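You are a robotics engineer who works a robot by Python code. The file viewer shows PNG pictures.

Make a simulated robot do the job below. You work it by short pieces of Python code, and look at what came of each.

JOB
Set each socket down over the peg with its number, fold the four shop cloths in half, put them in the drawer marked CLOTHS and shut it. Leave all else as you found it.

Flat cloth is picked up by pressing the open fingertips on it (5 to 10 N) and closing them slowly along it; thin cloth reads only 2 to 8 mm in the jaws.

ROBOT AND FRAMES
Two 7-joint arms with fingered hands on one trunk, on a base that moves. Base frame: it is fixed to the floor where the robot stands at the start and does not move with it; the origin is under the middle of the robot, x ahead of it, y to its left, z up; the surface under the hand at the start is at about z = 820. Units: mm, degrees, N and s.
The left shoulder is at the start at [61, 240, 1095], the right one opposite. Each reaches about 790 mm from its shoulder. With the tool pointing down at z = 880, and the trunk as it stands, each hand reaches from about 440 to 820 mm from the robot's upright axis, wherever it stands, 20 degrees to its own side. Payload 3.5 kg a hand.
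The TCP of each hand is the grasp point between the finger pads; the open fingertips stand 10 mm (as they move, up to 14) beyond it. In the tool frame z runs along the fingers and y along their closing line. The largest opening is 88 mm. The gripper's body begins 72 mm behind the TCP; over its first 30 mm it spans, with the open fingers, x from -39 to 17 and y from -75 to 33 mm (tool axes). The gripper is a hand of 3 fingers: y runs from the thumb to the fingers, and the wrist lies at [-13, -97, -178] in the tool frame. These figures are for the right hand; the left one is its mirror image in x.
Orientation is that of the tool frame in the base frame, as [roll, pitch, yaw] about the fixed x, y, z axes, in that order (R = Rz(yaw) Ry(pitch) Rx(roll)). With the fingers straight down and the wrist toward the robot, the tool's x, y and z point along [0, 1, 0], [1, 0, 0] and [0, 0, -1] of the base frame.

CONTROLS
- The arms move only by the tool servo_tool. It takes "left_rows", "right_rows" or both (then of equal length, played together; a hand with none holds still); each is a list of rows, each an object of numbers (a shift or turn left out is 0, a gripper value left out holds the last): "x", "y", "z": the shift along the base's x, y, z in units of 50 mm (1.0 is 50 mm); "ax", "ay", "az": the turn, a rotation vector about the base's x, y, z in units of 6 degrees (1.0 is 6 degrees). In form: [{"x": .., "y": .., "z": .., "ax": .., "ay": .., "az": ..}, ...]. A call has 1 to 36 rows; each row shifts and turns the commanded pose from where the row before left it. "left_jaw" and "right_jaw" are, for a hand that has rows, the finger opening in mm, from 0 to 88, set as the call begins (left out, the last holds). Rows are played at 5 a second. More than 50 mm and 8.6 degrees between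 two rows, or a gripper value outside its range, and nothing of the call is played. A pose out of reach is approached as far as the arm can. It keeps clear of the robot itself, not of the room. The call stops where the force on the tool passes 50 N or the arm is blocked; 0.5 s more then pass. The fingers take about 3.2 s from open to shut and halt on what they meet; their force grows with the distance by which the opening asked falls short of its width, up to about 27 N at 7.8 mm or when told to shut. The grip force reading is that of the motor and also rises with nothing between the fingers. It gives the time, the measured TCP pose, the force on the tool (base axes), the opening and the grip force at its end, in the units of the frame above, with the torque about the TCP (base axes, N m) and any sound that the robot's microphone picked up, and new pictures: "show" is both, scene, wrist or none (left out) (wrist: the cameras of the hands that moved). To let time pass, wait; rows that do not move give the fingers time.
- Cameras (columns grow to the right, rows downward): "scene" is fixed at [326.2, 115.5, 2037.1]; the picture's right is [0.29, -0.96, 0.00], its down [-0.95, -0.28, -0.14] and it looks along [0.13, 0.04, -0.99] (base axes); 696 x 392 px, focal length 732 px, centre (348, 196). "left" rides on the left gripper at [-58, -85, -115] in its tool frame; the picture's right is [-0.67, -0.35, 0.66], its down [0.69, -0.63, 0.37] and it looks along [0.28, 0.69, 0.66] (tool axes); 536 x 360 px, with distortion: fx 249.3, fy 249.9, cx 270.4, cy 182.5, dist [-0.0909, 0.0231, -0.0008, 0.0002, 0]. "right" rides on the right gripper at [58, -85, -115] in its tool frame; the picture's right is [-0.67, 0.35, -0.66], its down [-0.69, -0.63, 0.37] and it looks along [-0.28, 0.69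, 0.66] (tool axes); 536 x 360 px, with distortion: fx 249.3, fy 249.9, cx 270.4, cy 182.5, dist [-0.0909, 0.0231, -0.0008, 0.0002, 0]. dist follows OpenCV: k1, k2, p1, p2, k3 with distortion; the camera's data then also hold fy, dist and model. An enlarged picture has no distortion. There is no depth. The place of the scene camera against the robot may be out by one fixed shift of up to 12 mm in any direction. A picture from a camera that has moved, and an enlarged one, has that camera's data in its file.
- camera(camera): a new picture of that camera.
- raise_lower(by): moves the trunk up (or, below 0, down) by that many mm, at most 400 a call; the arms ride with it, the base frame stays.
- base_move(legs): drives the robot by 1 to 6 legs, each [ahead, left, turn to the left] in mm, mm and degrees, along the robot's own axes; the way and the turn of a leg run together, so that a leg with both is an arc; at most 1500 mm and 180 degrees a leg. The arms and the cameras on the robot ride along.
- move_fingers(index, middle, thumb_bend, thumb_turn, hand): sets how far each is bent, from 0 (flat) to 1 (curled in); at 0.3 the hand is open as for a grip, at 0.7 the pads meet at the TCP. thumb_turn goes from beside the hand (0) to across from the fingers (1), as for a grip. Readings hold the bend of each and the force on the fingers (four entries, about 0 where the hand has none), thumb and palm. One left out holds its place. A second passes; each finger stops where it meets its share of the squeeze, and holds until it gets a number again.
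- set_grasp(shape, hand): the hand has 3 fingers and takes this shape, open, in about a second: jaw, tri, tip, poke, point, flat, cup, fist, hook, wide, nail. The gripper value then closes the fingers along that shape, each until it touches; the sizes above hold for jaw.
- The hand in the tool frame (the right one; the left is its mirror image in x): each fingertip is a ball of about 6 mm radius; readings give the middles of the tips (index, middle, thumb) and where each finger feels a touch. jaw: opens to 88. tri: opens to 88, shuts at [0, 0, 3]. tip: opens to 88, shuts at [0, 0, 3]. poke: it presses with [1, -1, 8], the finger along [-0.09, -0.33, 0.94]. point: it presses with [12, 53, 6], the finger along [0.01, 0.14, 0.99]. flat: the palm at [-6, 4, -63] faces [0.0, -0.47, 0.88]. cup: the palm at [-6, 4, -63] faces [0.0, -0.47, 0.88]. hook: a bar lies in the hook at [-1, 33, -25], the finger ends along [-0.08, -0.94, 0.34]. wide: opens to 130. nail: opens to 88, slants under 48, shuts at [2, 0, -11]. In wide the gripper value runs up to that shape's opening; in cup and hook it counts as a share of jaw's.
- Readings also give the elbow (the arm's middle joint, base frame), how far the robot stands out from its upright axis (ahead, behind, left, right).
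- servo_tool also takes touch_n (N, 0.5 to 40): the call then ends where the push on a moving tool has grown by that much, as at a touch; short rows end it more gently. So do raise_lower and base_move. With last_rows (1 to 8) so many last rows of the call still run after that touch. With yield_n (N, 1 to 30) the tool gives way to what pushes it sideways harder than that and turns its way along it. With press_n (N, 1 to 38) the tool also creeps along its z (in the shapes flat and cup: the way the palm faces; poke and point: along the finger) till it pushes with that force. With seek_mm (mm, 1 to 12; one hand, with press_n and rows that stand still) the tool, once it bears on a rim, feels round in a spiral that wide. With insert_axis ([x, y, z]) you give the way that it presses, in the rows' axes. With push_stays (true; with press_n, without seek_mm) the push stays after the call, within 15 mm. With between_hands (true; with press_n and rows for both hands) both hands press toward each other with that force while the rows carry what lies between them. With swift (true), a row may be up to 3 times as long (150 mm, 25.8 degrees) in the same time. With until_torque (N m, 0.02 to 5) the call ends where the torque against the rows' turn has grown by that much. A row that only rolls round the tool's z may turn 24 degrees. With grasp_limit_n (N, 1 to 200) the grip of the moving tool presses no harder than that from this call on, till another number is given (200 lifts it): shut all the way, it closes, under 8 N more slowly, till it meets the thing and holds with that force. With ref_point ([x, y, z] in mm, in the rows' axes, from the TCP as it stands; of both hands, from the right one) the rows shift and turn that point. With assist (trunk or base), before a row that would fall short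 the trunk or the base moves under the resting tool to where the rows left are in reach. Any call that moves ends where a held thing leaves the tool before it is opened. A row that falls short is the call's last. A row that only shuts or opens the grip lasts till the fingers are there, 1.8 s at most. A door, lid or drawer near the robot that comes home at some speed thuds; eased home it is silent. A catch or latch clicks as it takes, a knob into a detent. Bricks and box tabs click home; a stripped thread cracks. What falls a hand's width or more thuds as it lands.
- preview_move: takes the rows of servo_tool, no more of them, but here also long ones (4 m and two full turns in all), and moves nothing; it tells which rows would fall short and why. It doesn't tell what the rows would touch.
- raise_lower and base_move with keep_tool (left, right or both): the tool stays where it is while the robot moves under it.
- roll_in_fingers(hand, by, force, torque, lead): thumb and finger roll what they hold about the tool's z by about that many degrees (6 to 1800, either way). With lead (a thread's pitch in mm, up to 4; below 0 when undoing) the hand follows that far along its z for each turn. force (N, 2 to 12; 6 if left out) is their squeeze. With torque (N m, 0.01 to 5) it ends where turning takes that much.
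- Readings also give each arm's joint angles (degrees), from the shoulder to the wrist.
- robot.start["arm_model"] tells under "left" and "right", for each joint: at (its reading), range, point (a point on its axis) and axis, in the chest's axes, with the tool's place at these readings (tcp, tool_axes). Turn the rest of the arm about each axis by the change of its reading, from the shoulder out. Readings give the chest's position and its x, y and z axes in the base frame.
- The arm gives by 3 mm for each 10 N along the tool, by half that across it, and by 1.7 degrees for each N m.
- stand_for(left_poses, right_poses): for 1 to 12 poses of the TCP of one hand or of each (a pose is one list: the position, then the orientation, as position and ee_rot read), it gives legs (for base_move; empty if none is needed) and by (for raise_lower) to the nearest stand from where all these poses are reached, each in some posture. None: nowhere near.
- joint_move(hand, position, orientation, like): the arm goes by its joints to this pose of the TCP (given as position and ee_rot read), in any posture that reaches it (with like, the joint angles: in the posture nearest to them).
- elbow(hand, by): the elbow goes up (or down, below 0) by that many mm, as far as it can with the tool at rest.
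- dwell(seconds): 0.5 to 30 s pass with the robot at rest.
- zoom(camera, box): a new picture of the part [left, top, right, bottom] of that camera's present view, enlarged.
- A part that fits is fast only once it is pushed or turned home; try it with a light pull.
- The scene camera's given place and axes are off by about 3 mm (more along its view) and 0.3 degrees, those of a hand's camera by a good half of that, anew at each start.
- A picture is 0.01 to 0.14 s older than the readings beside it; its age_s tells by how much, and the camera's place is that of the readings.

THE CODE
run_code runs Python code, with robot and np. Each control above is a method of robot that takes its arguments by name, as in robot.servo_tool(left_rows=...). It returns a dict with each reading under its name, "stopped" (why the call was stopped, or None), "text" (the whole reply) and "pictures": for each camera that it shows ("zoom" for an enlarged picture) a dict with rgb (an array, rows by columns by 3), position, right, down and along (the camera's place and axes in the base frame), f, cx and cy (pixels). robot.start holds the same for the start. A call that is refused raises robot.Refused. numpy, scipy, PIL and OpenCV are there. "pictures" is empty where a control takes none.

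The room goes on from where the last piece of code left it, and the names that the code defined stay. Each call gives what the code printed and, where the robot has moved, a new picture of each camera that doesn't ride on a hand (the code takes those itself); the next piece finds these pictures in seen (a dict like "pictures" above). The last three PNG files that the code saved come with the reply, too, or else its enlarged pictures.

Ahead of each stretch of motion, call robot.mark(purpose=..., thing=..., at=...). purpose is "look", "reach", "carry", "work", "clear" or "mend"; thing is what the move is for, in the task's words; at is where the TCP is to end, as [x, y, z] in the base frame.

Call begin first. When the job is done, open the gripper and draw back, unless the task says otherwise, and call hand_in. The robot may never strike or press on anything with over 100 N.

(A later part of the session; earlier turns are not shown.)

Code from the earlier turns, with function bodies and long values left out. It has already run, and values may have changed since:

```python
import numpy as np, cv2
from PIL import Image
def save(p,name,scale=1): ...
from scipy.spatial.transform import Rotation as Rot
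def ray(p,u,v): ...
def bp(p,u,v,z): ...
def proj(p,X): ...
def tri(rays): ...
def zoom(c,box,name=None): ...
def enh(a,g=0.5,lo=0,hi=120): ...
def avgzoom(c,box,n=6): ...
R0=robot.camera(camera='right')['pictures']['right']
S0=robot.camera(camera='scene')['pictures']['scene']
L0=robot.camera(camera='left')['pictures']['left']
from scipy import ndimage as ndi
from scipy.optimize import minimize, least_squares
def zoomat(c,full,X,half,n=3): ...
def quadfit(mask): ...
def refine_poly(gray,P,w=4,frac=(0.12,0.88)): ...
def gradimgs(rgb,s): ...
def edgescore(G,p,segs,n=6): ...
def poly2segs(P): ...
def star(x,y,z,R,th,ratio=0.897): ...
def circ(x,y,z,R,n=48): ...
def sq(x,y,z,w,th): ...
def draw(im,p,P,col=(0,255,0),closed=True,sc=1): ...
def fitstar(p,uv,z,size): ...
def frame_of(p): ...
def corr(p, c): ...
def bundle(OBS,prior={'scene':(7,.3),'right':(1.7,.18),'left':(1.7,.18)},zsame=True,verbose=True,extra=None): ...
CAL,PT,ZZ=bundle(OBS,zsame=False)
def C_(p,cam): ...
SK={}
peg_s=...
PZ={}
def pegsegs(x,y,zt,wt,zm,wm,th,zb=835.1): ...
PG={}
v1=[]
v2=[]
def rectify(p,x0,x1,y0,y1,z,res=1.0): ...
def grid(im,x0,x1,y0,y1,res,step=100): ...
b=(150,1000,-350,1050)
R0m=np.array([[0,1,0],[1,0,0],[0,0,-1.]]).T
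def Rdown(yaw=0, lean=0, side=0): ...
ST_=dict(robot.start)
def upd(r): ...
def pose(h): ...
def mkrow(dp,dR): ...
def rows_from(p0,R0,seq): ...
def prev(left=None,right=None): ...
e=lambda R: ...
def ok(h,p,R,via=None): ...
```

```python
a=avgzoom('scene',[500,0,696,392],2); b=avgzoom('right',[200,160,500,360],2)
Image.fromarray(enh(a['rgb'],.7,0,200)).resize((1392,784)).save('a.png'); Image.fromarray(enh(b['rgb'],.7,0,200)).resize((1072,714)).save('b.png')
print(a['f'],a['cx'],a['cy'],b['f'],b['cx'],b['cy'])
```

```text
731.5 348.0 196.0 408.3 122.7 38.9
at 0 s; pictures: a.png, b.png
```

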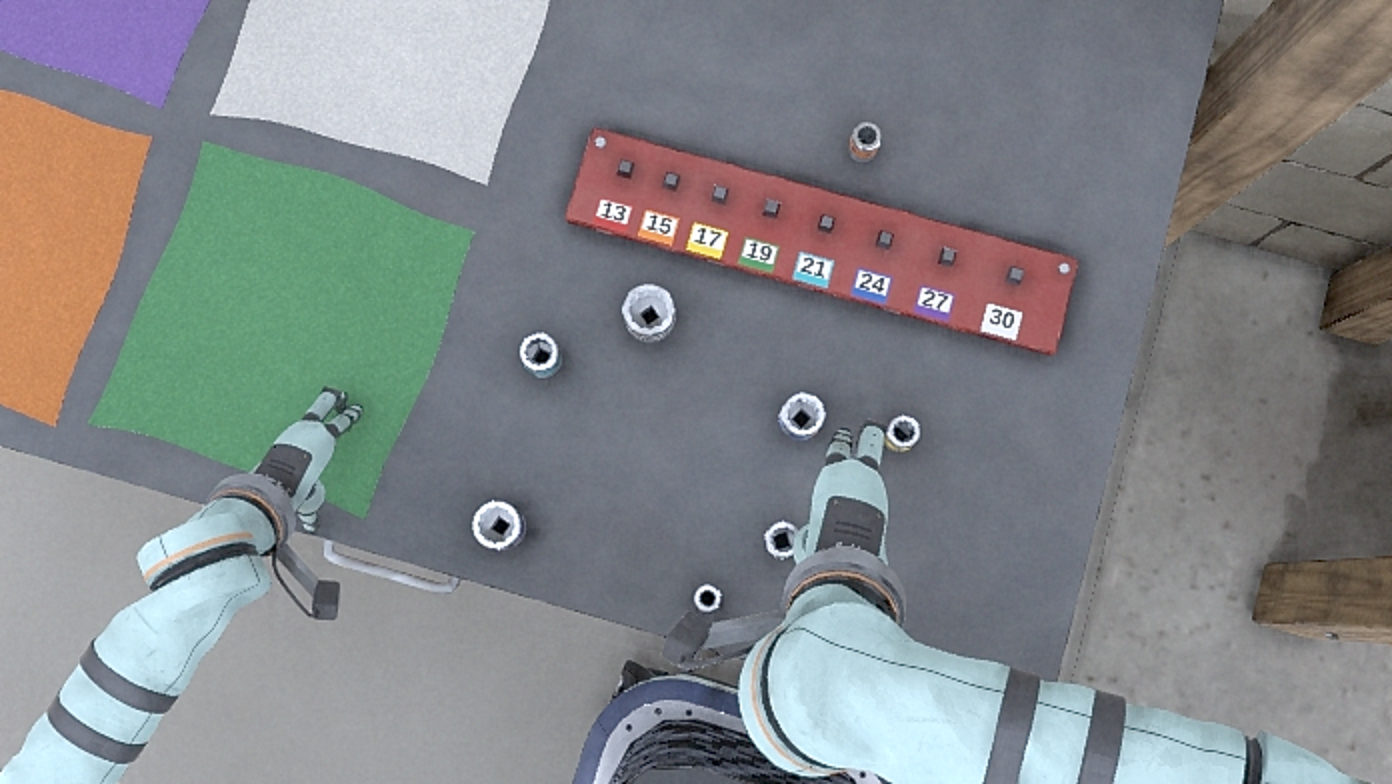

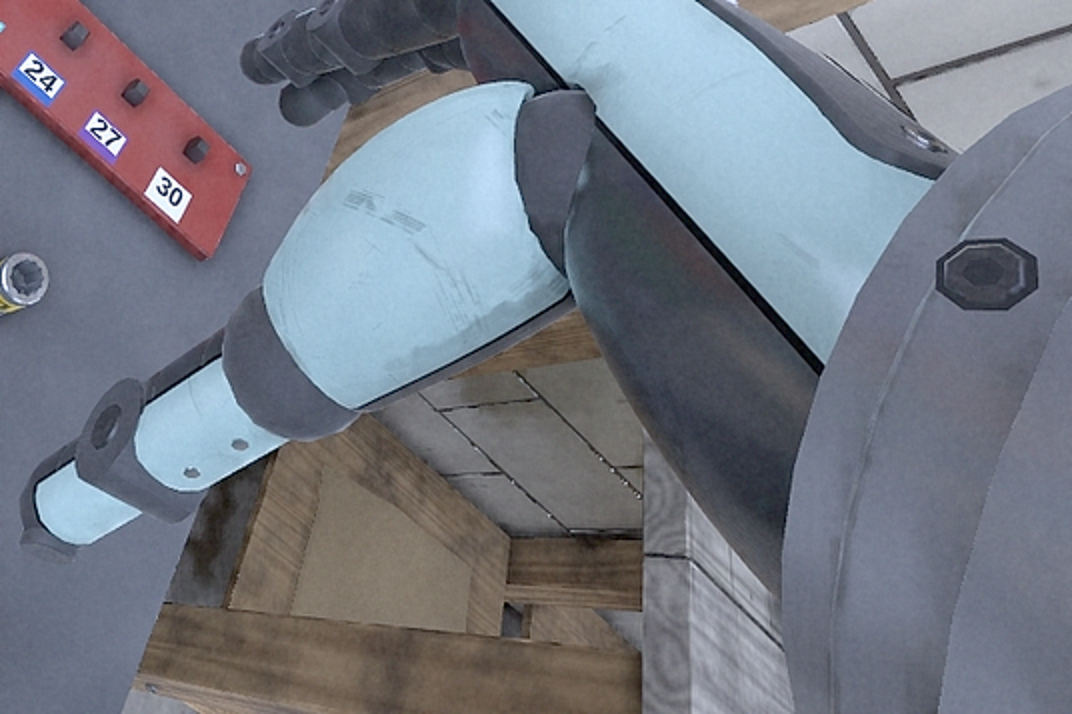

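```python
from scipy.spatial.transform import Slerp
def dense(p0,R0,wps,rad=40):
    # wps: list of (p,R[,corner radius]); rounded polyline in position and turn
    P=[np.array(p0,float)]+[np.array(w[0],float) for w in wps]; Rs=[R0]+[w[1] for w in wps]
    rads=[0]+[w[2] if len(w)>2 else rad for w in wps]
    V=[np.zeros(3)]
    for R in Rs[1:]:
        v=(R*R0.inv()).as_rotvec(); V.append(np.degrees(v)*5.5)
    Q=[np.concatenate([p,v]) for p,v in zip(P,V)]
    pts=[Q[0]]
    for i in range(1,len(Q)):
        if i<len(Q)-1:
            a,b,c=Q[i-1],Q[i],Q[i+1]; la=np.linalg.norm(b-a)+1e-9; lc=np.linalg.norm(c-b)+1e-9
            ra=min(rads[i],la*(0.5 if i>1 else 0.75)); rc=min(rads[i],lc*(0.5 if i<len(Q)-2 else 0.75))
            s=b+(a-b)*ra/la; e_=b+(c-b)*rc/lc
            for t in np.linspace(0,1,15): pts.append((1-t)**2*s+2*t*(1-t)*b+t*t*e_)
        else: pts.append(Q[i])
    return np.array(pts)
def arclen(pts):
    d=np.diff(pts,axis=0); return np.concatenate([[0],np.cumsum(np.maximum(np.linalg.norm(d[:,:3],axis=1),np.linalg.norm(d[:,3:],axis=1))+1e-9)])
def profile(L,vmax=42,acc=12,dec=9,n=None):
    for m in ([n] if n else range(1,200)):
        i=np.arange(m); v=np.minimum(vmax,np.minimum(acc*(i+0.8),dec*(m-i-0.3)))
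        if v.sum()>=L or n: return np.cumsum(v)/v.sum()
def sample(p0,R0,wps,rad=40,n=None,**kw):
    pts=dense(p0,R0,wps,rad); s=arclen(pts); fr=profile(s[-1],n=n,**kw)
    Q=np.stack([np.interp(fr*s[-1],s,pts[:,j]) for j in range(6)],1)
    return [(q[:3],Rot.from_rotvec(np.radians(q[3:]/5.5))*R0) for q in Q]
def plan(left=None,right=None,rad=40,**kw):
    W={h:w for h,w in (('left',left),('right',right)) if w}
    n=max(len(sample(*pose(h),w,rad,**kw)) for h,w in W.items())
    return {h+'_rows':rows_from(*pose(h),sample(*pose(h),w,rad,n=n,**kw)) for h,w in W.items()}
def brief(r,hs=('left','right')):
    print('t',r.get('time'),'stopped:',r.get('stopped'))
    for h in hs:
        print(' ',h,r[h+'_position'],r[h+'_ee_rot'],'F',r[h+'_contact_force'],'w',r[h+'_grip_width'],'gf',r[h+'_finger_force'],'J',r[h+'_joint angles'])
    for l in r['text'].split('\n'):
        key=l.split(':')[0]
        if not (key.startswith('left_') or key.startswith('right_') or key in('time','chest axes','stands out','trunk travel left (down, up)','robot x, y, heading','chest position')): print('  >',l)
def go(left=None,right=None,rad=40,vmax=42,acc=12,dec=9,check=True,quiet=False,**kw):
    rows=plan(left,right,rad,vmax=vmax,acc=acc,dec=dec)
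    if check:
        t=robot.preview_move(**rows)['text']
        if not t.startswith('every'): raise Exception(t)
    r=upd(robot.servo_tool(**rows,**kw))
    if not quiet: brief(r,[k[:-5] for k in rows])
    return r
def jaw(h,w,n=1,**kw):
    r=upd(robot.servo_tool(**{h+'_rows':[dict(x=0)]*n,h+'_jaw':w},**kw)); brief(r,[h]); return r
def tcp_for(h,xy,z,R,off=None):
    off=np.array([-1.5 if h=='right' else 1.5,-0.3,0]) if off is None else off
    p=np.array([xy[0],xy[1],z])-R.apply(off); p[2]=z; return p
def cam(c):
    return C_(robot.camera(camera=c)['pictures'][c],c)
k='24'; s=SK[k]; Rg=Rdown(-5); pg=tcp_for('right',(s['x'],s['y']),s['top']-10,Rg)
robot.mark(purpose='reach',thing='socket 24',at=pg.tolist())
r=go(right=[(pg+[0,0,70],Rg),(pg,Rg)],right_jaw=60,rad=35)
print(pg, r['right_fingertips'], r['chest position'])
p=cam('right'); save(p,'a.png',2)
```

```text
t 3.3 stopped: None
  right [494.4, 82.2, 851.7] [179.8, 0.1, 85.1] F [-1.3, 0.1, 1.8] w 62.7 gf 0.0 J [118.7, 17.9, -105.9, 95.3, -137.6, 81.3, -85.7]
  > right joints allow a turn about the tool's z of: [50.0, -70.0]
[495.11036876  83.08606011 850.3       ] [[4.9, 35.7, 3.6], [-9.1, 36.7, 2.5], [-0.2, -36.2, 2.7]] [33.8, 2.2, 1097.3]
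at 3 s; pictures: scene, a.png
```

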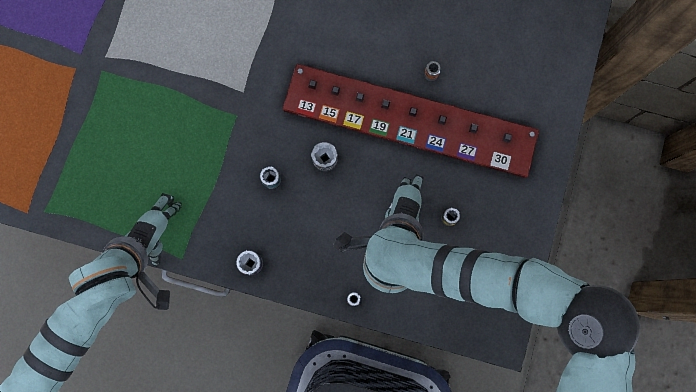

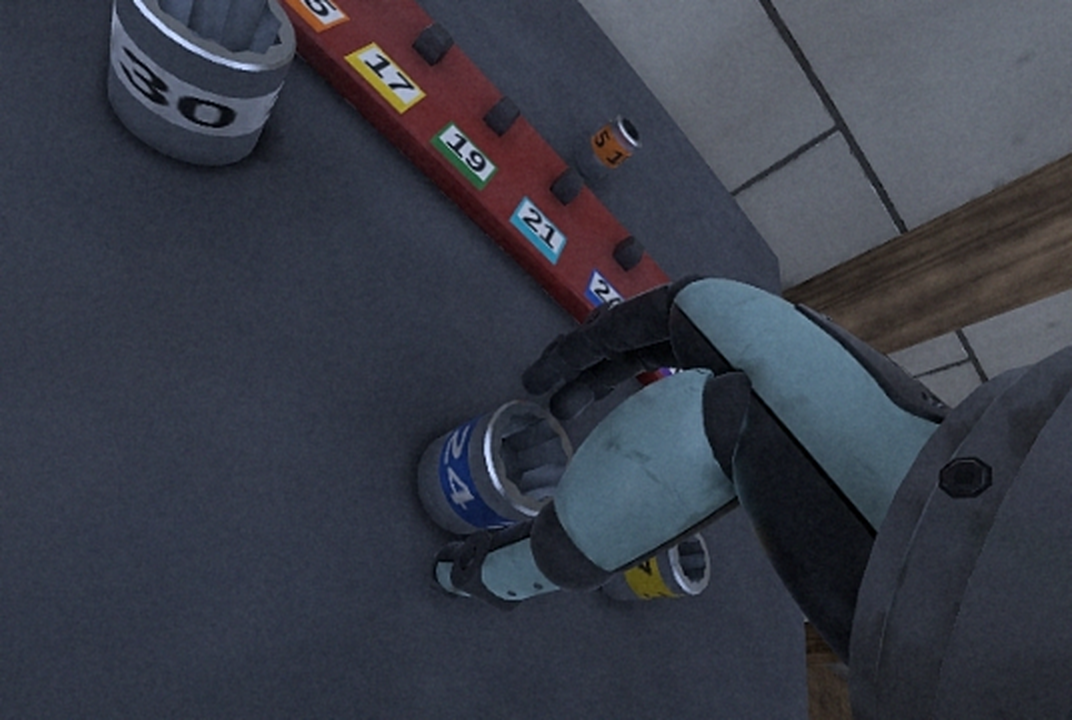

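```python
r=robot.camera(camera='right'); print(r.keys()); print(r['text'][:600])
full=r['pictures']['right']
z=zoomat('right',full,[s['x'],s['y'],842],45,3); zc=C_(z,'right')
im=cv2.resize(enh(z['rgb'],.7,10,200),None,fx=2,fy=2,interpolation=cv2.INTER_CUBIC)
draw(im,zc,star(s['x'],s['y'],s['top'],13.85,s['th']),sc=2); draw(im,zc,circ(s['x'],s['y'],s['top']-1,s['R']),(255,0,0),sc=2); draw(im,zc,circ(s['x'],s['y'],820.3,s['R']),(255,255,0),sc=2)
p0,Rr=pose('right')
for t in ST_['right_fingertips']:
    X=p0+Rr.apply(t); uv=proj(zc,X)[0]; cv2.circle(im,(int(uv[0]*2),int(uv[1]*2)),int(2*6*zc['f']/((X-zc['position'])@zc['along'])),(0,255,255),1)
Image.fromarray(im).save('a.png')
def labelobs(c,full,k,store=True):
    cen=np.mean([PT['L'+k+x] for x in('fl','fr','nl','nr')],0)
    p=zoomat(c,C_(full,c),cen,32,3); pc=C_(p,c)
    nms=['L'+k+x for x in('fl','fr','nr','nl')]
    Q0=proj(pc,[PT[n] for n in nms])
    g=p['rgb'].astype(float).min(2)
    G=[(ndi.gaussian_filter(g,2,order=(0,1)),ndi.gaussian_filter(g,2,order=(1,0)))]
    m=np.zeros(g.shape,np.uint8); cv2.fillPoly(m,[Q0.round().astype(np.int32)],1)
    thr=0.7*np.percentile(g[m>0],90)
    mm=ndi.binary_fill_holes(ndi.binary_closing(g>thr,iterations=2)); l,n=ndi.label(mm)
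    best=np.argmax(np.bincount(l[m>0],minlength=n+1)[1:])+1
    Q=refine_poly(g,quadfit(l==best),3)
    Q=np.array([Q[np.argmin(np.linalg.norm((Q-Q.mean(0))-(q-Q0.mean(0)),axis=1))] for q in Q0])
    im=p['rgb'].copy(); cv2.polylines(im,[Q.round().astype(np.int32)],True,(0,255,0),1); cv2.polylines(im,[Q0.round().astype(np.int32)],True,(255,0,0),1)
    return [(n,c,p,q[0],q[1]) for n,q in zip(nms,Q)],im
new=[];ims=[]
for kk in('17','19','21'):
    o,im=labelobs('right',full,kk); new+=o; ims.append(im)
Image.fromarray(np.hstack([i[:356] for i in ims])).save('b.png')
```

```text
dict_keys(['stopped', 'text', 'taken', 'pictures'])
taken
at 3 s; pictures: a.png, b.png
```

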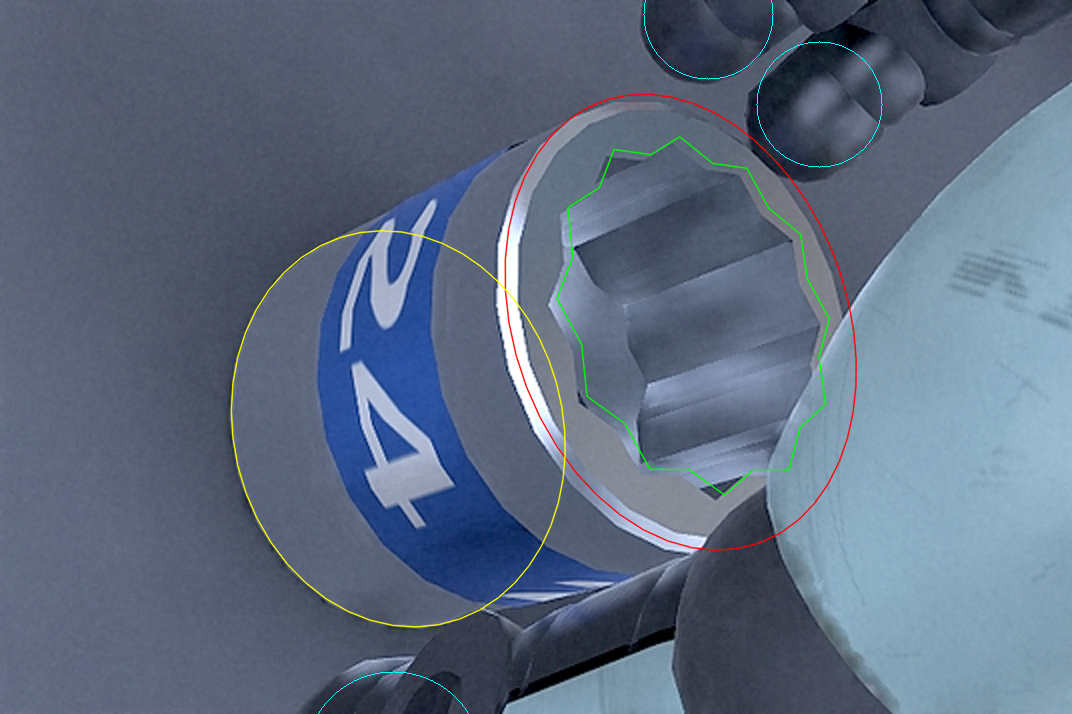

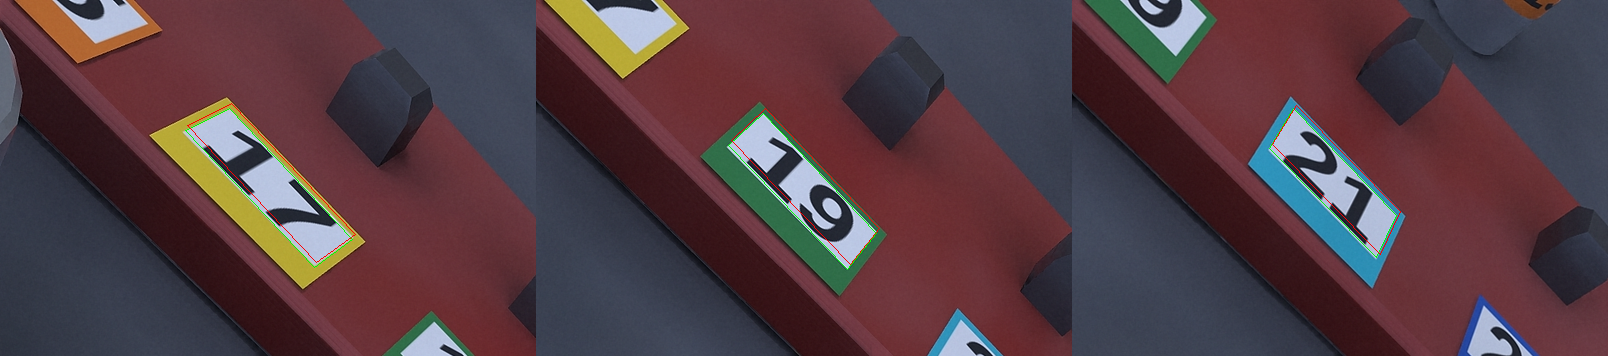

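```python
robot.mark(purpose='reach',thing='socket 24',at=pg.tolist())
r=jaw('right',0,1,grasp_limit_n=16)
print(r['right_fingertips'],r['right_finger forces'])
def sockmodel(k,q,h):
    # q: x,y,z of the top's middle, turn, tilt x, tilt y
    s=SK[k]; H=s['top']-820.3; Rt=Rot.from_rotvec(np.radians([q[4],q[5],0])) if len(q)>4 else Rot.identity()
    T=lambda P:Rt.apply(P)+np.array(q[:3])
    return dict(star=T(star(0,0,0,int(k)/2/np.cos(np.pi/6),q[3])),rim=T(circ(0,0,-1,s['R'])),rim0=T(circ(0,0,0,s['R']-1)),bot=T(circ(0,0,-H,s['R'])),
                b1=T(circ(0,0,-H*BAND[0],s['R']+.05)),b2=T(circ(0,0,-H*BAND[1],s['R']+.05)),axis=T(np.array([[0,0,0],[0,0,-H]])))
BAND=[0.25,0.65]
full=robot.camera(camera='right')['pictures']['right']
z=zoomat('right',full,[s['x'],s['y'],842],45,3); zc=C_(z,'right')
im=cv2.resize(enh(z['rgb'],.7,10,200),None,fx=2,fy=2,interpolation=cv2.INTER_CUBIC)
q,sc=fitstar(zc,proj(zc,[s['x'],s['y'],s['top']])[0],s['top']-0.4,24); print(q,sc)
M=sockmodel('24',[q[0],q[1],s['top']-.4,q[3]],'right')
for n,c in (('star',(0,255,0)),('rim',(255,0,0)),('bot',(255,255,0)),('b1',(255,0,255)),('b2',(255,0,255))): draw(im,zc,M[n],c,sc=2)
Image.fromarray(im).save('a.png')
```

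```text
t 5.7 stopped: None
  right [494.2, 82.0, 851.6] [179.9, 0.2, 85.1] F [-1.6, -0.1, 1.0] w 25.7 gf 16.3 J [118.7, 17.9, -105.9, 95.3, -137.6, 81.3, -85.7]
  > right joints allow a turn about the tool's z of: [50.0, -70.0]
[[4.5, 19.3, 3.6], [-10.6, 19.3, 3.3], [0.5, -19.6, 2.1]] [10.8, 4.0, 0.1, 0.1, 15.1, 0.0]
[496.36077077  80.21255883  14.46978112  22.19500768] 2.9180057900856298
at 6 s; pictures: scene, a.png
```

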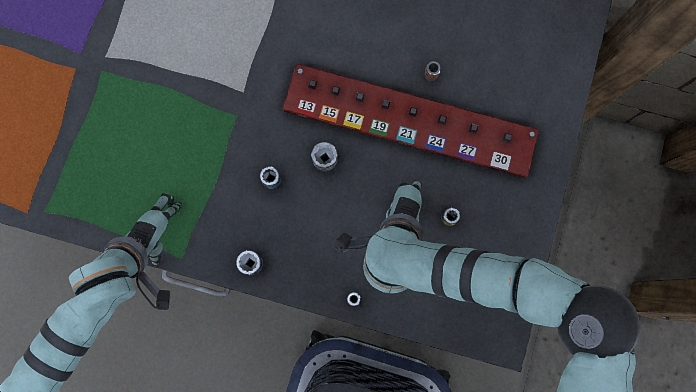

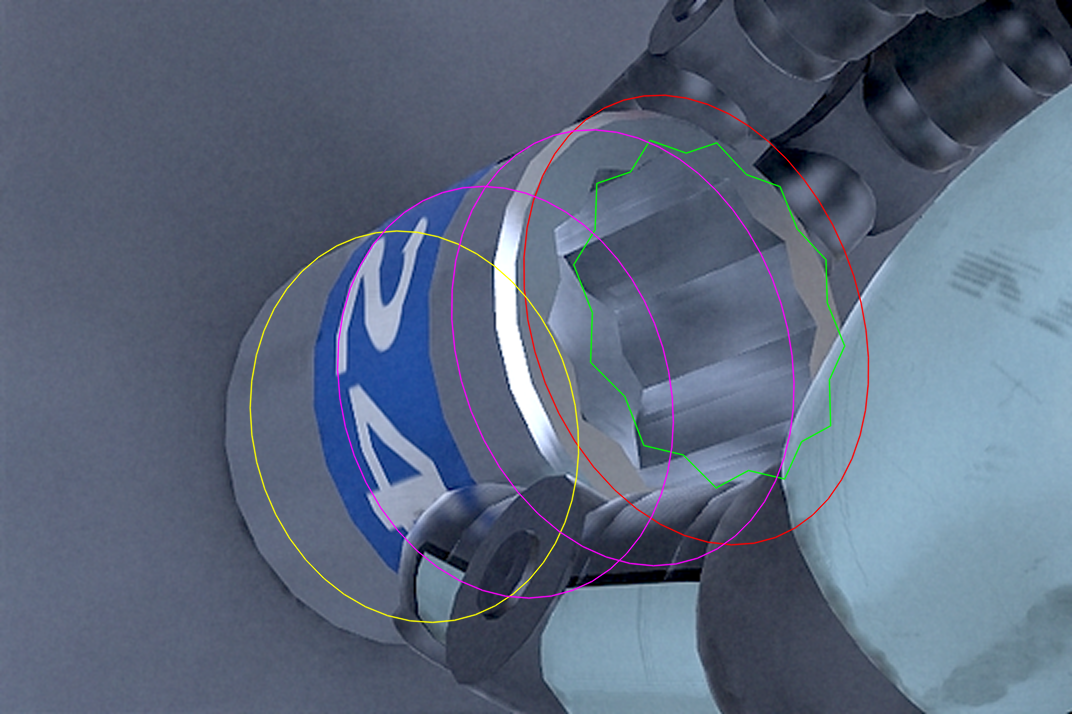

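```python
def toolcoords(h,P):
    p0,R=pose(h); return R.inv().apply(np.array(P)-p0)
def occluded(h,pc,P):
    # rough capsule model of thumb and its ball, in the tool frame
    p0,R=pose(h); sx=1 if h=='right' else -1
    t=np.array(ST_[h+'_fingertips'][2])
    caps=[(t,t+[0,-5,-18],9.0),(t+[0,-5,-18],np.array([0,-40,-42.]),9.5),(np.array([0,-36,-48.]),np.array([0,-28,-70.]),14.5)]
    o=R.inv().apply(pc['position']-p0); Q=toolcoords(h,P); D=Q-o; D/=np.linalg.norm(D,axis=1,keepdims=True)
    m=np.zeros(len(Q),bool)
    for a,b,rr in caps:
        for u in np.linspace(0,1,8):
            c=a+(b-a)*u-o; m|=np.linalg.norm(np.cross(D,c),axis=1)<rr
    return m
def socksegs(k,q,h,pc,sel=None):
    M=sockmodel(k,q,h); out={}; 
    for n in('star','rim','rim0','bot','b1','b2'): out[n]=poly2segs(M[n])
    if sel is None:
        sel={}
        for n,S in out.items():
            mid=S.mean(1); v=~occluded(h,pc,mid)
            nr=mid-M[n].mean(0); nr/=np.linalg.norm(nr,axis=1,keepdims=True); d=pc['position']-mid; d[:,2]=0; d/=np.linalg.norm(d,axis=1,keepdims=True)
            f=(nr*d).sum(1)
            if n in('bot','b1','b2','rim'): v&=f>0.05
            sel[n]=v
    return {n:out[n][sel[n]] for n in out},sel
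def fitsock(k,q0,h,pc,free=(0,1,3),prior=None,band=False,wts={'star':1.5,'rim':.5,'rim0':.5,'bot':.7,'b1':1,'b2':1},scales=(4,2,1.2)):
    q=np.array(q0,float); _,sel=socksegs(k,q,h,pc); free=list(free)
    for sg in scales:
        G=gradimgs(pc['rgb'],sg)
        def f(x):
            qq=q.copy(); qq[free]=x[:len(free)]
            if band: BAND[:]=x[len(free):]
            S,_=socksegs(k,qq,h,pc,sel)
            return -sum(w*np.log(edgescore(G,pc,S[n],4)+.3) for n,w in wts.items() if len(S[n]))
        x=np.concatenate([q[free],BAND if band else []]); st=np.concatenate([np.array([.6,.6,.6,2,1,1])[free],[.03,.03] if band else []])*sg/3
        r=minimize(f,x,method='Nelder-Mead',options=dict(initial_simplex=np.vstack([x,x+np.diag(st)]),xatol=.01,fatol=1e-4)); f(r.x)
        q[free]=r.x[:len(free)]
    return q,-r.fun
def drawsock(k,q,h,pc,extra=None):
    im=cv2.resize(enh(pc['rgb'],.7,10,200),None,fx=2,fy=2,interpolation=cv2.INTER_CUBIC)
    S,_=socksegs(k,q,h,pc)
    for n,c in (('star',(0,255,0)),('rim',(255,0,0)),('rim0',(255,0,0)),('bot',(255,255,0)),('b1',(255,0,255)),('b2',(255,0,255))):
        for sgm in S[n]: draw(im,pc,sgm,c,closed=False,sc=2)
    for P in extra or []: draw(im,pc,P,(0,255,255),sc=2)
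    return im
q,sc=fitsock('24',[s['x']-.5,s['y']+.3,s['top']-.2,s['th']-3,0,0],'right',zc,free=(0,1,2,3),band=True); print(q.round(2),sc,BAND,s)
Image.fromarray(drawsock('24',q,'right',zc)).save('a.png')
print(fitsock('24',q,'right',zc,free=(0,1,2,3,4,5),scales=(2,1.2)))
```

```text
[494.49  81.15 858.68  64.68   0.     0.  ] 9.450439298210554 [np.float64(0.23522739146344046), np.float64(0.6411569464999376)] {'x': np.float64(494.6807767356891), 'y': np.float64(81.61791478978307), 'top': 860.3, 'th': np.float64(61.98569070461491), 'R': np.float64(17.6)}
(array([ 4.94503985e+02,  8.12649496e+01,  8.58821166e+02,  6.49717535e+01,
       -4.00558049e-01,  5.01286087e-01]), np.float64(9.698845389821605))
at 6 s; pictures: a.png
```

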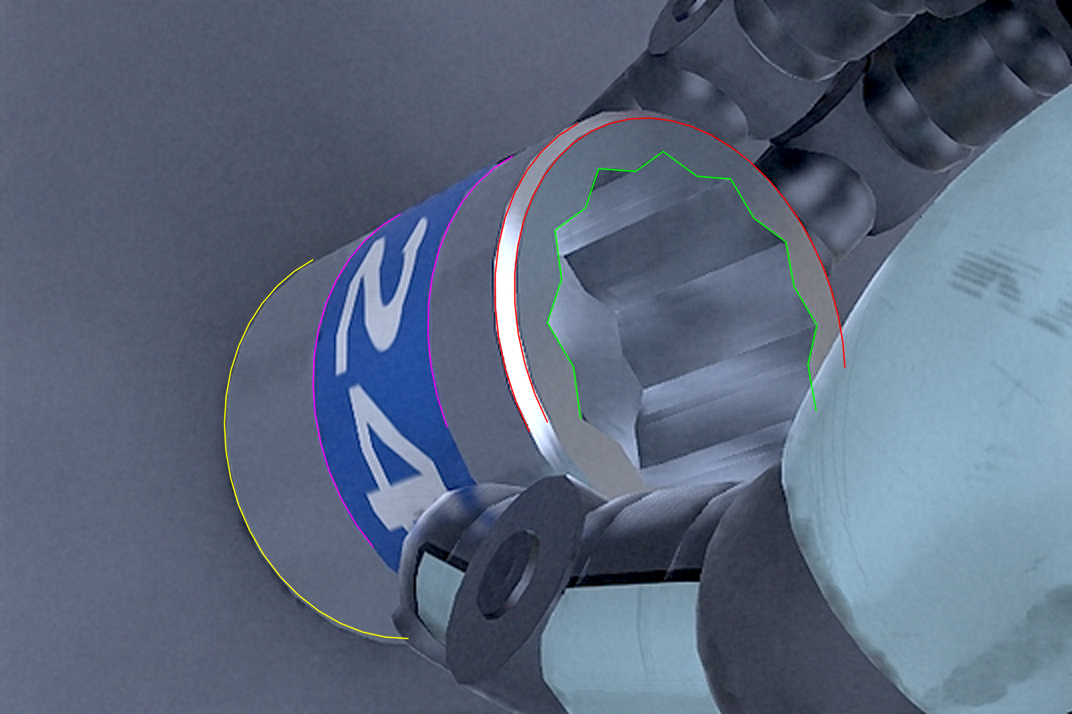

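```python
PEGYAW=0.85
def q2T(q): return np.array(q[:3],float),Rot.from_rotvec(np.radians([q[4],q[5],0]))*Rot.from_euler('z',q[3],degrees=True)
def T2q(p,R):
    zax=R.apply([0,0,1]); tv=np.cross([0,0,1],zax); Rt=Rot.from_rotvec(tv); th=(Rt.inv()*R).as_rotvec()[2]
    return np.array([*p,np.degrees(th),*np.degrees(tv[:2])])
def camtool(h,pc):
    # tool pose that belongs to this picture (from its camera pose)
    M=Rot.from_matrix(frame_of(pc)); R=M*CT[h][1].inv(); return pc['position']-R.apply(CT[h][0]),R
CT={}
for h,P in (('right',R0),('left',L0)):
    if not isinstance(P,dict): continue
    pc_=C_(P,h); p0=np.array(robot.start[h+'_position']); R=Rot.from_euler('xyz',robot.start[h+'_ee_rot'],degrees=True)
    CT[h]=(R.inv().apply(pc_['position']-p0),R.inv()*Rot.from_matrix(frame_of(pc_)))
print({h:CT[h][0].round(1) for h in CT}, camtool('right',zc)[0], pose('right')[0])
IH={}
def set_inhand(h,k,q):
    p0,R=pose(h); ps,Rs=q2T(q); IH[h]=(k,R.inv().apply(ps-p0),R.inv()*Rs)
def sock_now(h):
    k,o,Ro=IH[h]; p0,R=pose(h); return T2q(p0+R.apply(o),R*Ro)
def tool_for_sock(h,xy,zbot,th,upright=True):
    k,o,Ro=IH[h]; H=SK[k]['top']-820.3
    R=Rot.from_euler('z',th,degrees=True)*Ro.inv()
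    return np.array([xy[0],xy[1],zbot+H])-R.apply(o),R
def carry(h,k,th,zup=None,hover=854,via=None,**kw):
    p0,Rc=pose(h); pt,Rt=tool_for_sock(h,PG[k][:2],hover,th)
    zup=zup or 870   # socket bottom on the way
    pu,_=tool_for_sock(h,PG[k][:2],zup,th)
    robot.mark(purpose='carry',thing='socket '+k,at=(pt-[0,0,hover-835]).tolist())
    return go(**{h:[(np.array([p0[0],p0[1],pu[2]]),Rc)]+(via or [])+[(pu,Rt),(pt,Rt)]},rad=30,**kw)
def pegfit(k,pc,X0=None,show=None):
    X0=PG[k] if X0 is None else X0
    return X0
def look_sock(h,k,free=(0,1,2,3,4,5),name='a.png',dth=(0,)):
    full=robot.camera(camera=h)['pictures'][h]; q0=sock_now(h)
    z=zoomat(h,C_(full,h),q0[:3]-[0,0,27],50,3); zc=C_(z,h)
    q,sc=max((fitsock(k,q0+[0,0,0,d,0,0],h,zc,free=free,scales=(3,1.8,1.2)) for d in dth),key=lambda a:a[1])
    print('pred',q0.round(2),'fit',q.round(2),round(sc,2))
    T,M,B=pegsegs(PG[k][0],PG[k][1],PG[k][2],8.3,PG[k][2]-4,12,PEGYAW)
    Image.fromarray(drawsock(k,q,h,zc,[T,B])).save(name)
    return q,zc,full
set_inhand('right','24',q)
r=carry('right','24',90+PEGYAW,zup=865)
q,zc,full=look_sock('right','24'); save(full,'b.png',2)
```

```text
{'right': array([  58.7,  -85.3, -115.6]), 'left': array([ -59.9,  -85.6, -114.3])} [494.54163435  81.94825036 851.61048101] [494.2  82.  851.6]
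t 8.0 stopped: None
  right [659.0, 57.8, 886.6] [-180.0, 0.1, 111.0] F [-0.9, -0.5, -0.9] w 24.1 gf 16.1 J [109.1, 22.6, -98.7, 60.6, -113.2, 52.5, -142.9]
  > right joints allow a turn about the tool's z of: [50.0, -10.0]
pred [6.5965e+02 5.7160e+01 8.9368e+02 9.0580e+01 6.0000e-02 1.3000e-01] fit [ 6.5852e+02  5.7680e+01  8.9365e+02  8.9890e+01 -7.0000e-02  1.0000e-02] 10.66
at 8 s; pictures: scene, a.png, b.png
```

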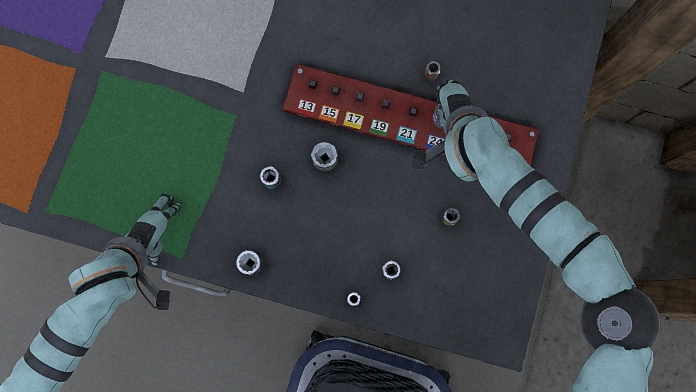

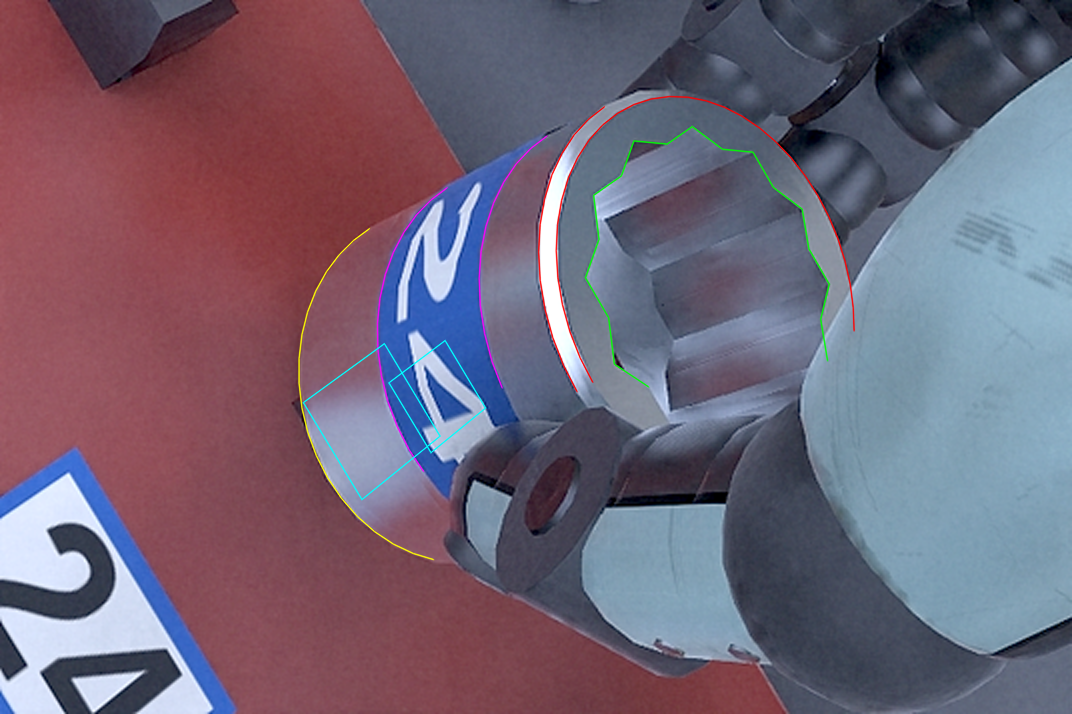

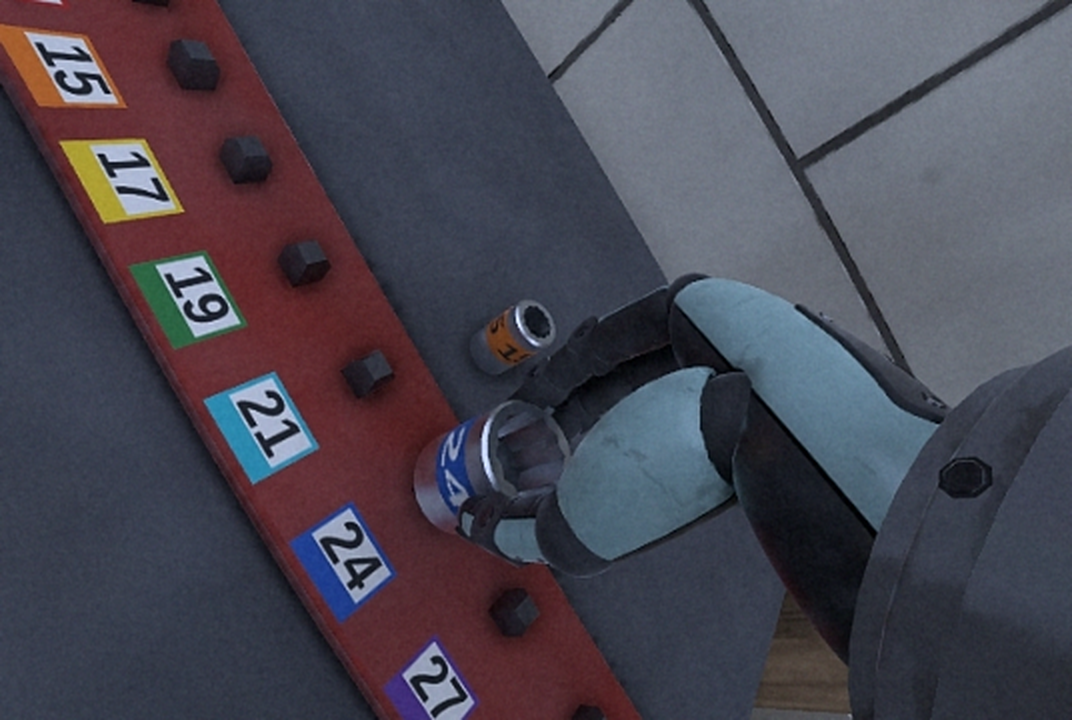

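```python
np.set_printoptions(suppress=True,linewidth=160)
# regular rail model from the scene camera
keys=['13','15','17','19','21','24','27','30']
for k in keys: PG[k][2]=848.0
Rr_=Rot.from_euler('z',PEGYAW,degrees=True)
for k in keys: print(k,[Rr_.inv().apply(PT['L'+k+x]-PG[k]).round(1)[:2].tolist() for x in('fl','fr','nr','nl')])
def peg_edges(k,pc):
    T,M,B=pegsegs(PG[k][0],PG[k][1],848,8.3,844,12,PEGYAW)
    sg=list(poly2segs(T)); 
    for S in poly2segs(B):
        n=S.mean(0)-B.mean(0)
        if n@(pc['position']-S.mean(0))>0: sg.append(S)
    return np.array(sg)
def label_edges(k):
    P=PG[k]*[1,1,0]+Rr_.apply([[-28.3,15,835.1],[-28.3,-15,835.1],[-52.3,-15,835.1],[-52.3,15,835.1]])
    return poly2segs(P)
def railfit(h,full,pegs,labels,name='c.png'):
    fc=C_(full,h); items=[]
    for k in pegs:
        z=C_(zoomat(h,fc,PG[k]-[0,0,6],32,2),h); items.append((z,peg_edges(k,z)))
    for k in labels:
        S=label_edges(k); z=C_(zoomat(h,fc,S.mean((0,1)),45,2),h); items.append((z,S))
    x=np.zeros(3)
    for sg in (5,2.5,1.3):
        Gs=[gradimgs(z['rgb'],sg) for z,_ in items]
        f=lambda x:-sum(np.log(edgescore(G,z,S+x,8)+.3) for G,(z,S) in zip(Gs,items))
        x=minimize(f,x,method='Nelder-Mead',options=dict(initial_simplex=np.vstack([x,x+np.eye(3)*sg/5]),xatol=.01,fatol=1e-4)).x
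    ims=[]
    for z,S in items:
        im=enh(z['rgb'],.7,10,200)
        for sgm in S+x: draw(im,z,sgm,(0,255,0),closed=False)
        u,v=proj(z,(S+x).mean((0,1)))[0]; ims.append(cv2.getRectSubPix(im,(340,340),(float(u),float(v))))
    while len(ims)%3: ims.append(ims[0]*0)
    Image.fromarray(np.vstack([np.hstack(ims[i:i+3]) for i in range(0,len(ims),3)])).save(name)
    return x
dx=railfit('right',full,['19','21','27'],['19','21','24']); print(dx)
```

```text
13 [[-29.7, 13.4], [-30.1, -13.2], [-44.6, -13.3], [-44.2, 13.4]]
15 [[-29.7, 13.4], [-30.2, -13.3], [-44.4, -13.3], [-44.2, 13.4]]
17 [[-29.8, 13.4], [-30.4, -13.3], [-45.0, -13.3], [-43.9, 13.4]]
19 [[-29.7, 13.4], [-30.0, -13.2], [-44.5, -13.2], [-44.1, 13.4]]
21 [[-30.1, 13.4], [-29.6, -13.2], [-44.1, -13.2], [-44.3, 13.4]]
24 [[-30.1, 13.4], [-29.7, -13.2], [-44.7, -13.2], [-44.1, 13.4]]
27 [[-29.9, 13.4], [-30.2, -13.2], [-44.7, -13.2], [-44.0, 13.4]]
30 [[-27.8, 15.0], [-27.7, -15.0], [-51.8, -15.0], [-51.8, 15.0]]
[ 0.25743309  0.31698838 -1.42314139]
at 8 s; pictures: c.png
```

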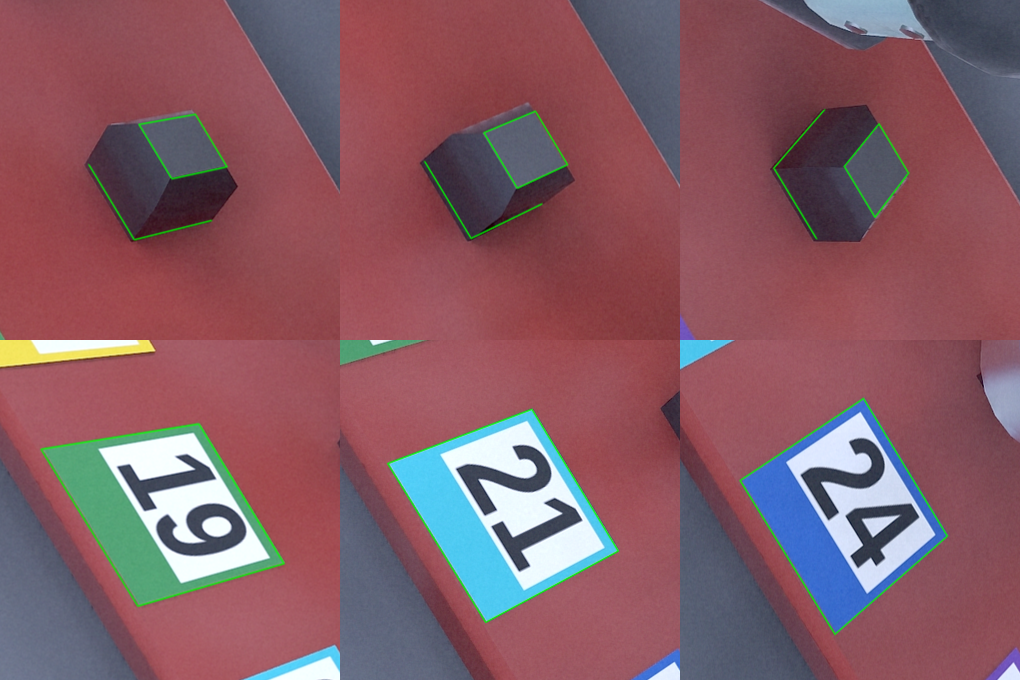

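```python
def label_edges(k):
    P=PG[k]*[1,1,0]+Rr_.apply([[-27.9,15,835.1],[-27.9,-15,835.1],[-51.9,-15,835.1],[-51.9,15,835.1]])
    return poly2segs(P)
def insert(h,k,q,dx,th,touch=10,over=3):
    set_inhand(h,k,q); p0,Rc=pose(h); H=SK[k]['top']-820.3
    zb=q[2]-H; zr=835.1+dx[2]; xy=PG[k][:2]+dx[:2]
    seq=[tool_for_sock(h,xy,max(zb-3,zr+15),th)]
    z=max(zb-3,zr+15)
    n=int(np.ceil((z-(zr-over))/4))
    for zz in np.linspace(z,zr-over,n+1)[1:]: seq.append(tool_for_sock(h,xy,zz,th))
    r=upd(robot.servo_tool(**{h+'_rows':rows_from(p0,Rc,seq)},touch_n=touch)); brief(r,[h])
    qn=sock_now(h); print('socket',qn.round(2),'bottom over rail',round(qn[2]-H-zr,2))
    return r
r=insert('right','24',q,dx,90+PEGYAW)
q,zc,full=look_sock('right','24')
print('bottom over rail',q[2]-40-835.1-dx[2], q[:2]-PG['24'][:2]-dx[:2])
```

```text
t 9.5 stopped: None
  right [660.1, 56.6, 865.3] [179.9, -0.3, 112.0] F [0.6, 0.8, 1.3] w 24.1 gf 15.9 J [106.6, 21.9, -98.8, 59.5, -113.7, 49.9, -142.9]
  > right joints allow a turn about the tool's z of: [50.0, -10.0]
socket [659.63  56.42 872.34  90.89   0.33   0.07] bottom over rail -1.33
pred [659.63  56.42 872.34  90.89   0.33   0.07] fit [659.38  56.6  872.75  91.06   0.04  -0.49] 10.45
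bottom over rail -0.9315380758356169 [-0.18742576 -0.27830718]
at 9 s; pictures: scene, a.png
```

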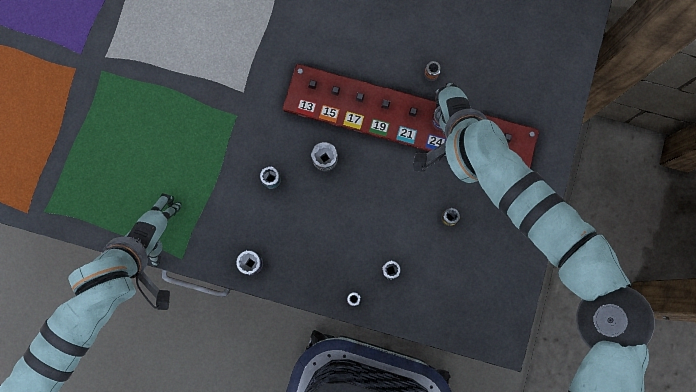

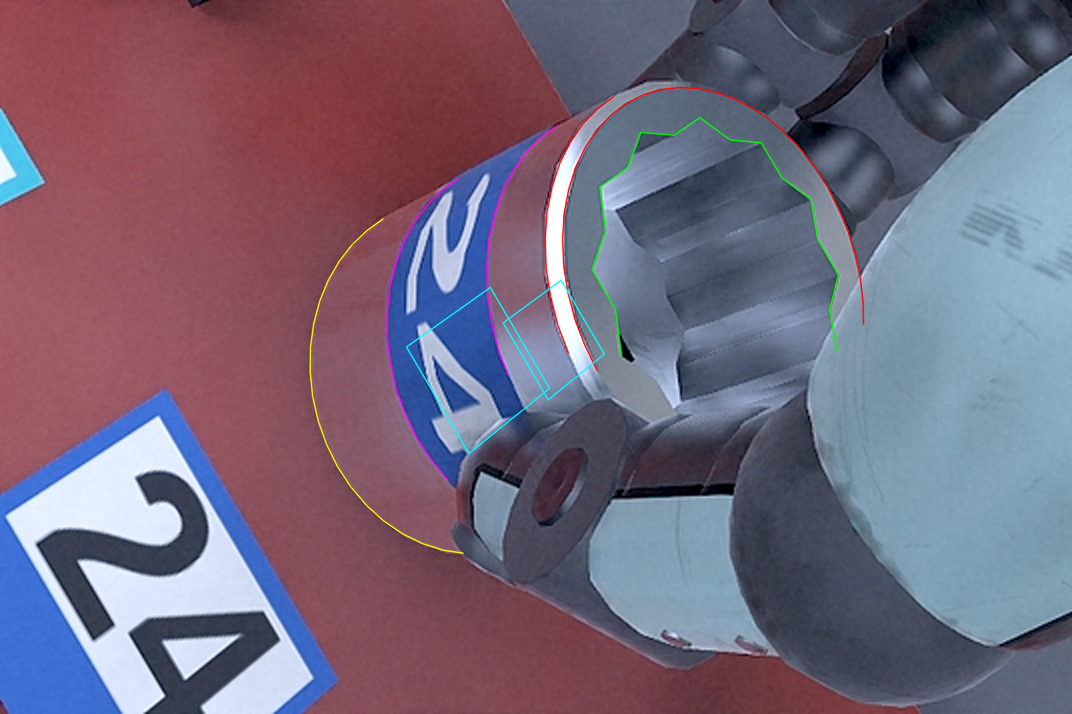

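```python
robot.mark(purpose='clear',thing='socket 24',at=[430,-290,960])
jaw('right',52)
for k in SK: SK[k]['H']=SK[k]['top']-820.3
def gpose(h,k,yaw):
    s=SK[k]; Rg=Rdown(yaw); return tcp_for(h,(s['x'],s['y']),s['top']-12.5,Rg),Rg
pg,Rg=gpose('left','27',-40)
pl,Rl=pose('left'); pr,Rr=pose('right')
robot.mark(purpose='reach',thing='socket 27',at=pg.tolist())
r=go(left=[(pl+[0,0,65],Rl),(np.array([pg[0],pg[1],905]),Rg),(pg,Rg)],right=[(pr+[0,0,65],Rr),((430,-290,960),Rdown(10))],left_jaw=62,rad=30)
def pre_sock(h,k,name='a.png'):
    s=SK[k]; full=robot.camera(camera=h)['pictures'][h]; q0=np.array([s['x'],s['y'],s['top']-1.4,s['th'],0,0])
    zc=C_(zoomat(h,C_(full,h),q0[:3]-[0,0,20],50,3),h)
    q,sc=max((fitsock(k,q0+[a,b,0,0,0,0],h,zc,free=(0,1,2,3)) for a,b in((0,0),(1.5,0),(-1.5,0),(0,1.5),(0,-1.5))),key=lambda a:a[1])
    print('pred',q0.round(2),'fit',q.round(2),round(sc,2),'in tool',toolcoords(h,q[:3]).round(1))
    Image.fromarray(drawsock(k,q,h,zc)).save(name); return q,zc,full
q,zc,full=pre_sock('left','27')
save(zoom('scene',[400,90,490,150]),'b.png')
```

```text
t 10.9 stopped: None
  right [660.1, 56.9, 863.8] [-180.0, -0.4, 112.0] F [-0.5, 0.6, 1.6] w 53.5 gf 0.0 J [106.5, 21.7, -98.8, 59.2, -113.6, 49.8, -143.1]
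  > right joints allow a turn about the tool's z of: [50.0, -10.0]
t 14.4 stopped: None
  left [336.9, 291.5, 849.6] [179.9, 0.1, 50.1] F [-0.8, 0.0, 2.5] w 62.7 gf 0.0 J [-18.9, 81.2, 16.5, 142.0, 88.3, -57.5, 20.2]
  right [429.2, -290.3, 960.0] [179.9, 0.2, 100.3] F [-1.1, -0.8, 0.6] w 53.8 gf 0.1 J [118.5, 108.4, -107.0, 139.7, -126.1, 60.2, -141.9]
  > left joints allow a turn about the tool's z of: [230.0, 0.0]
  > right joints allow a turn about the tool's z of: [330.0, -20.0]
pred [337.37 293.74 860.6   73.17   0.     0.  ] fit [338.11 292.96 860.98  73.44   0.     0.  ] 8.32 in tool [  1.9   0.  -11.4]
at 14 s; pictures: scene, a.png, b.png
```

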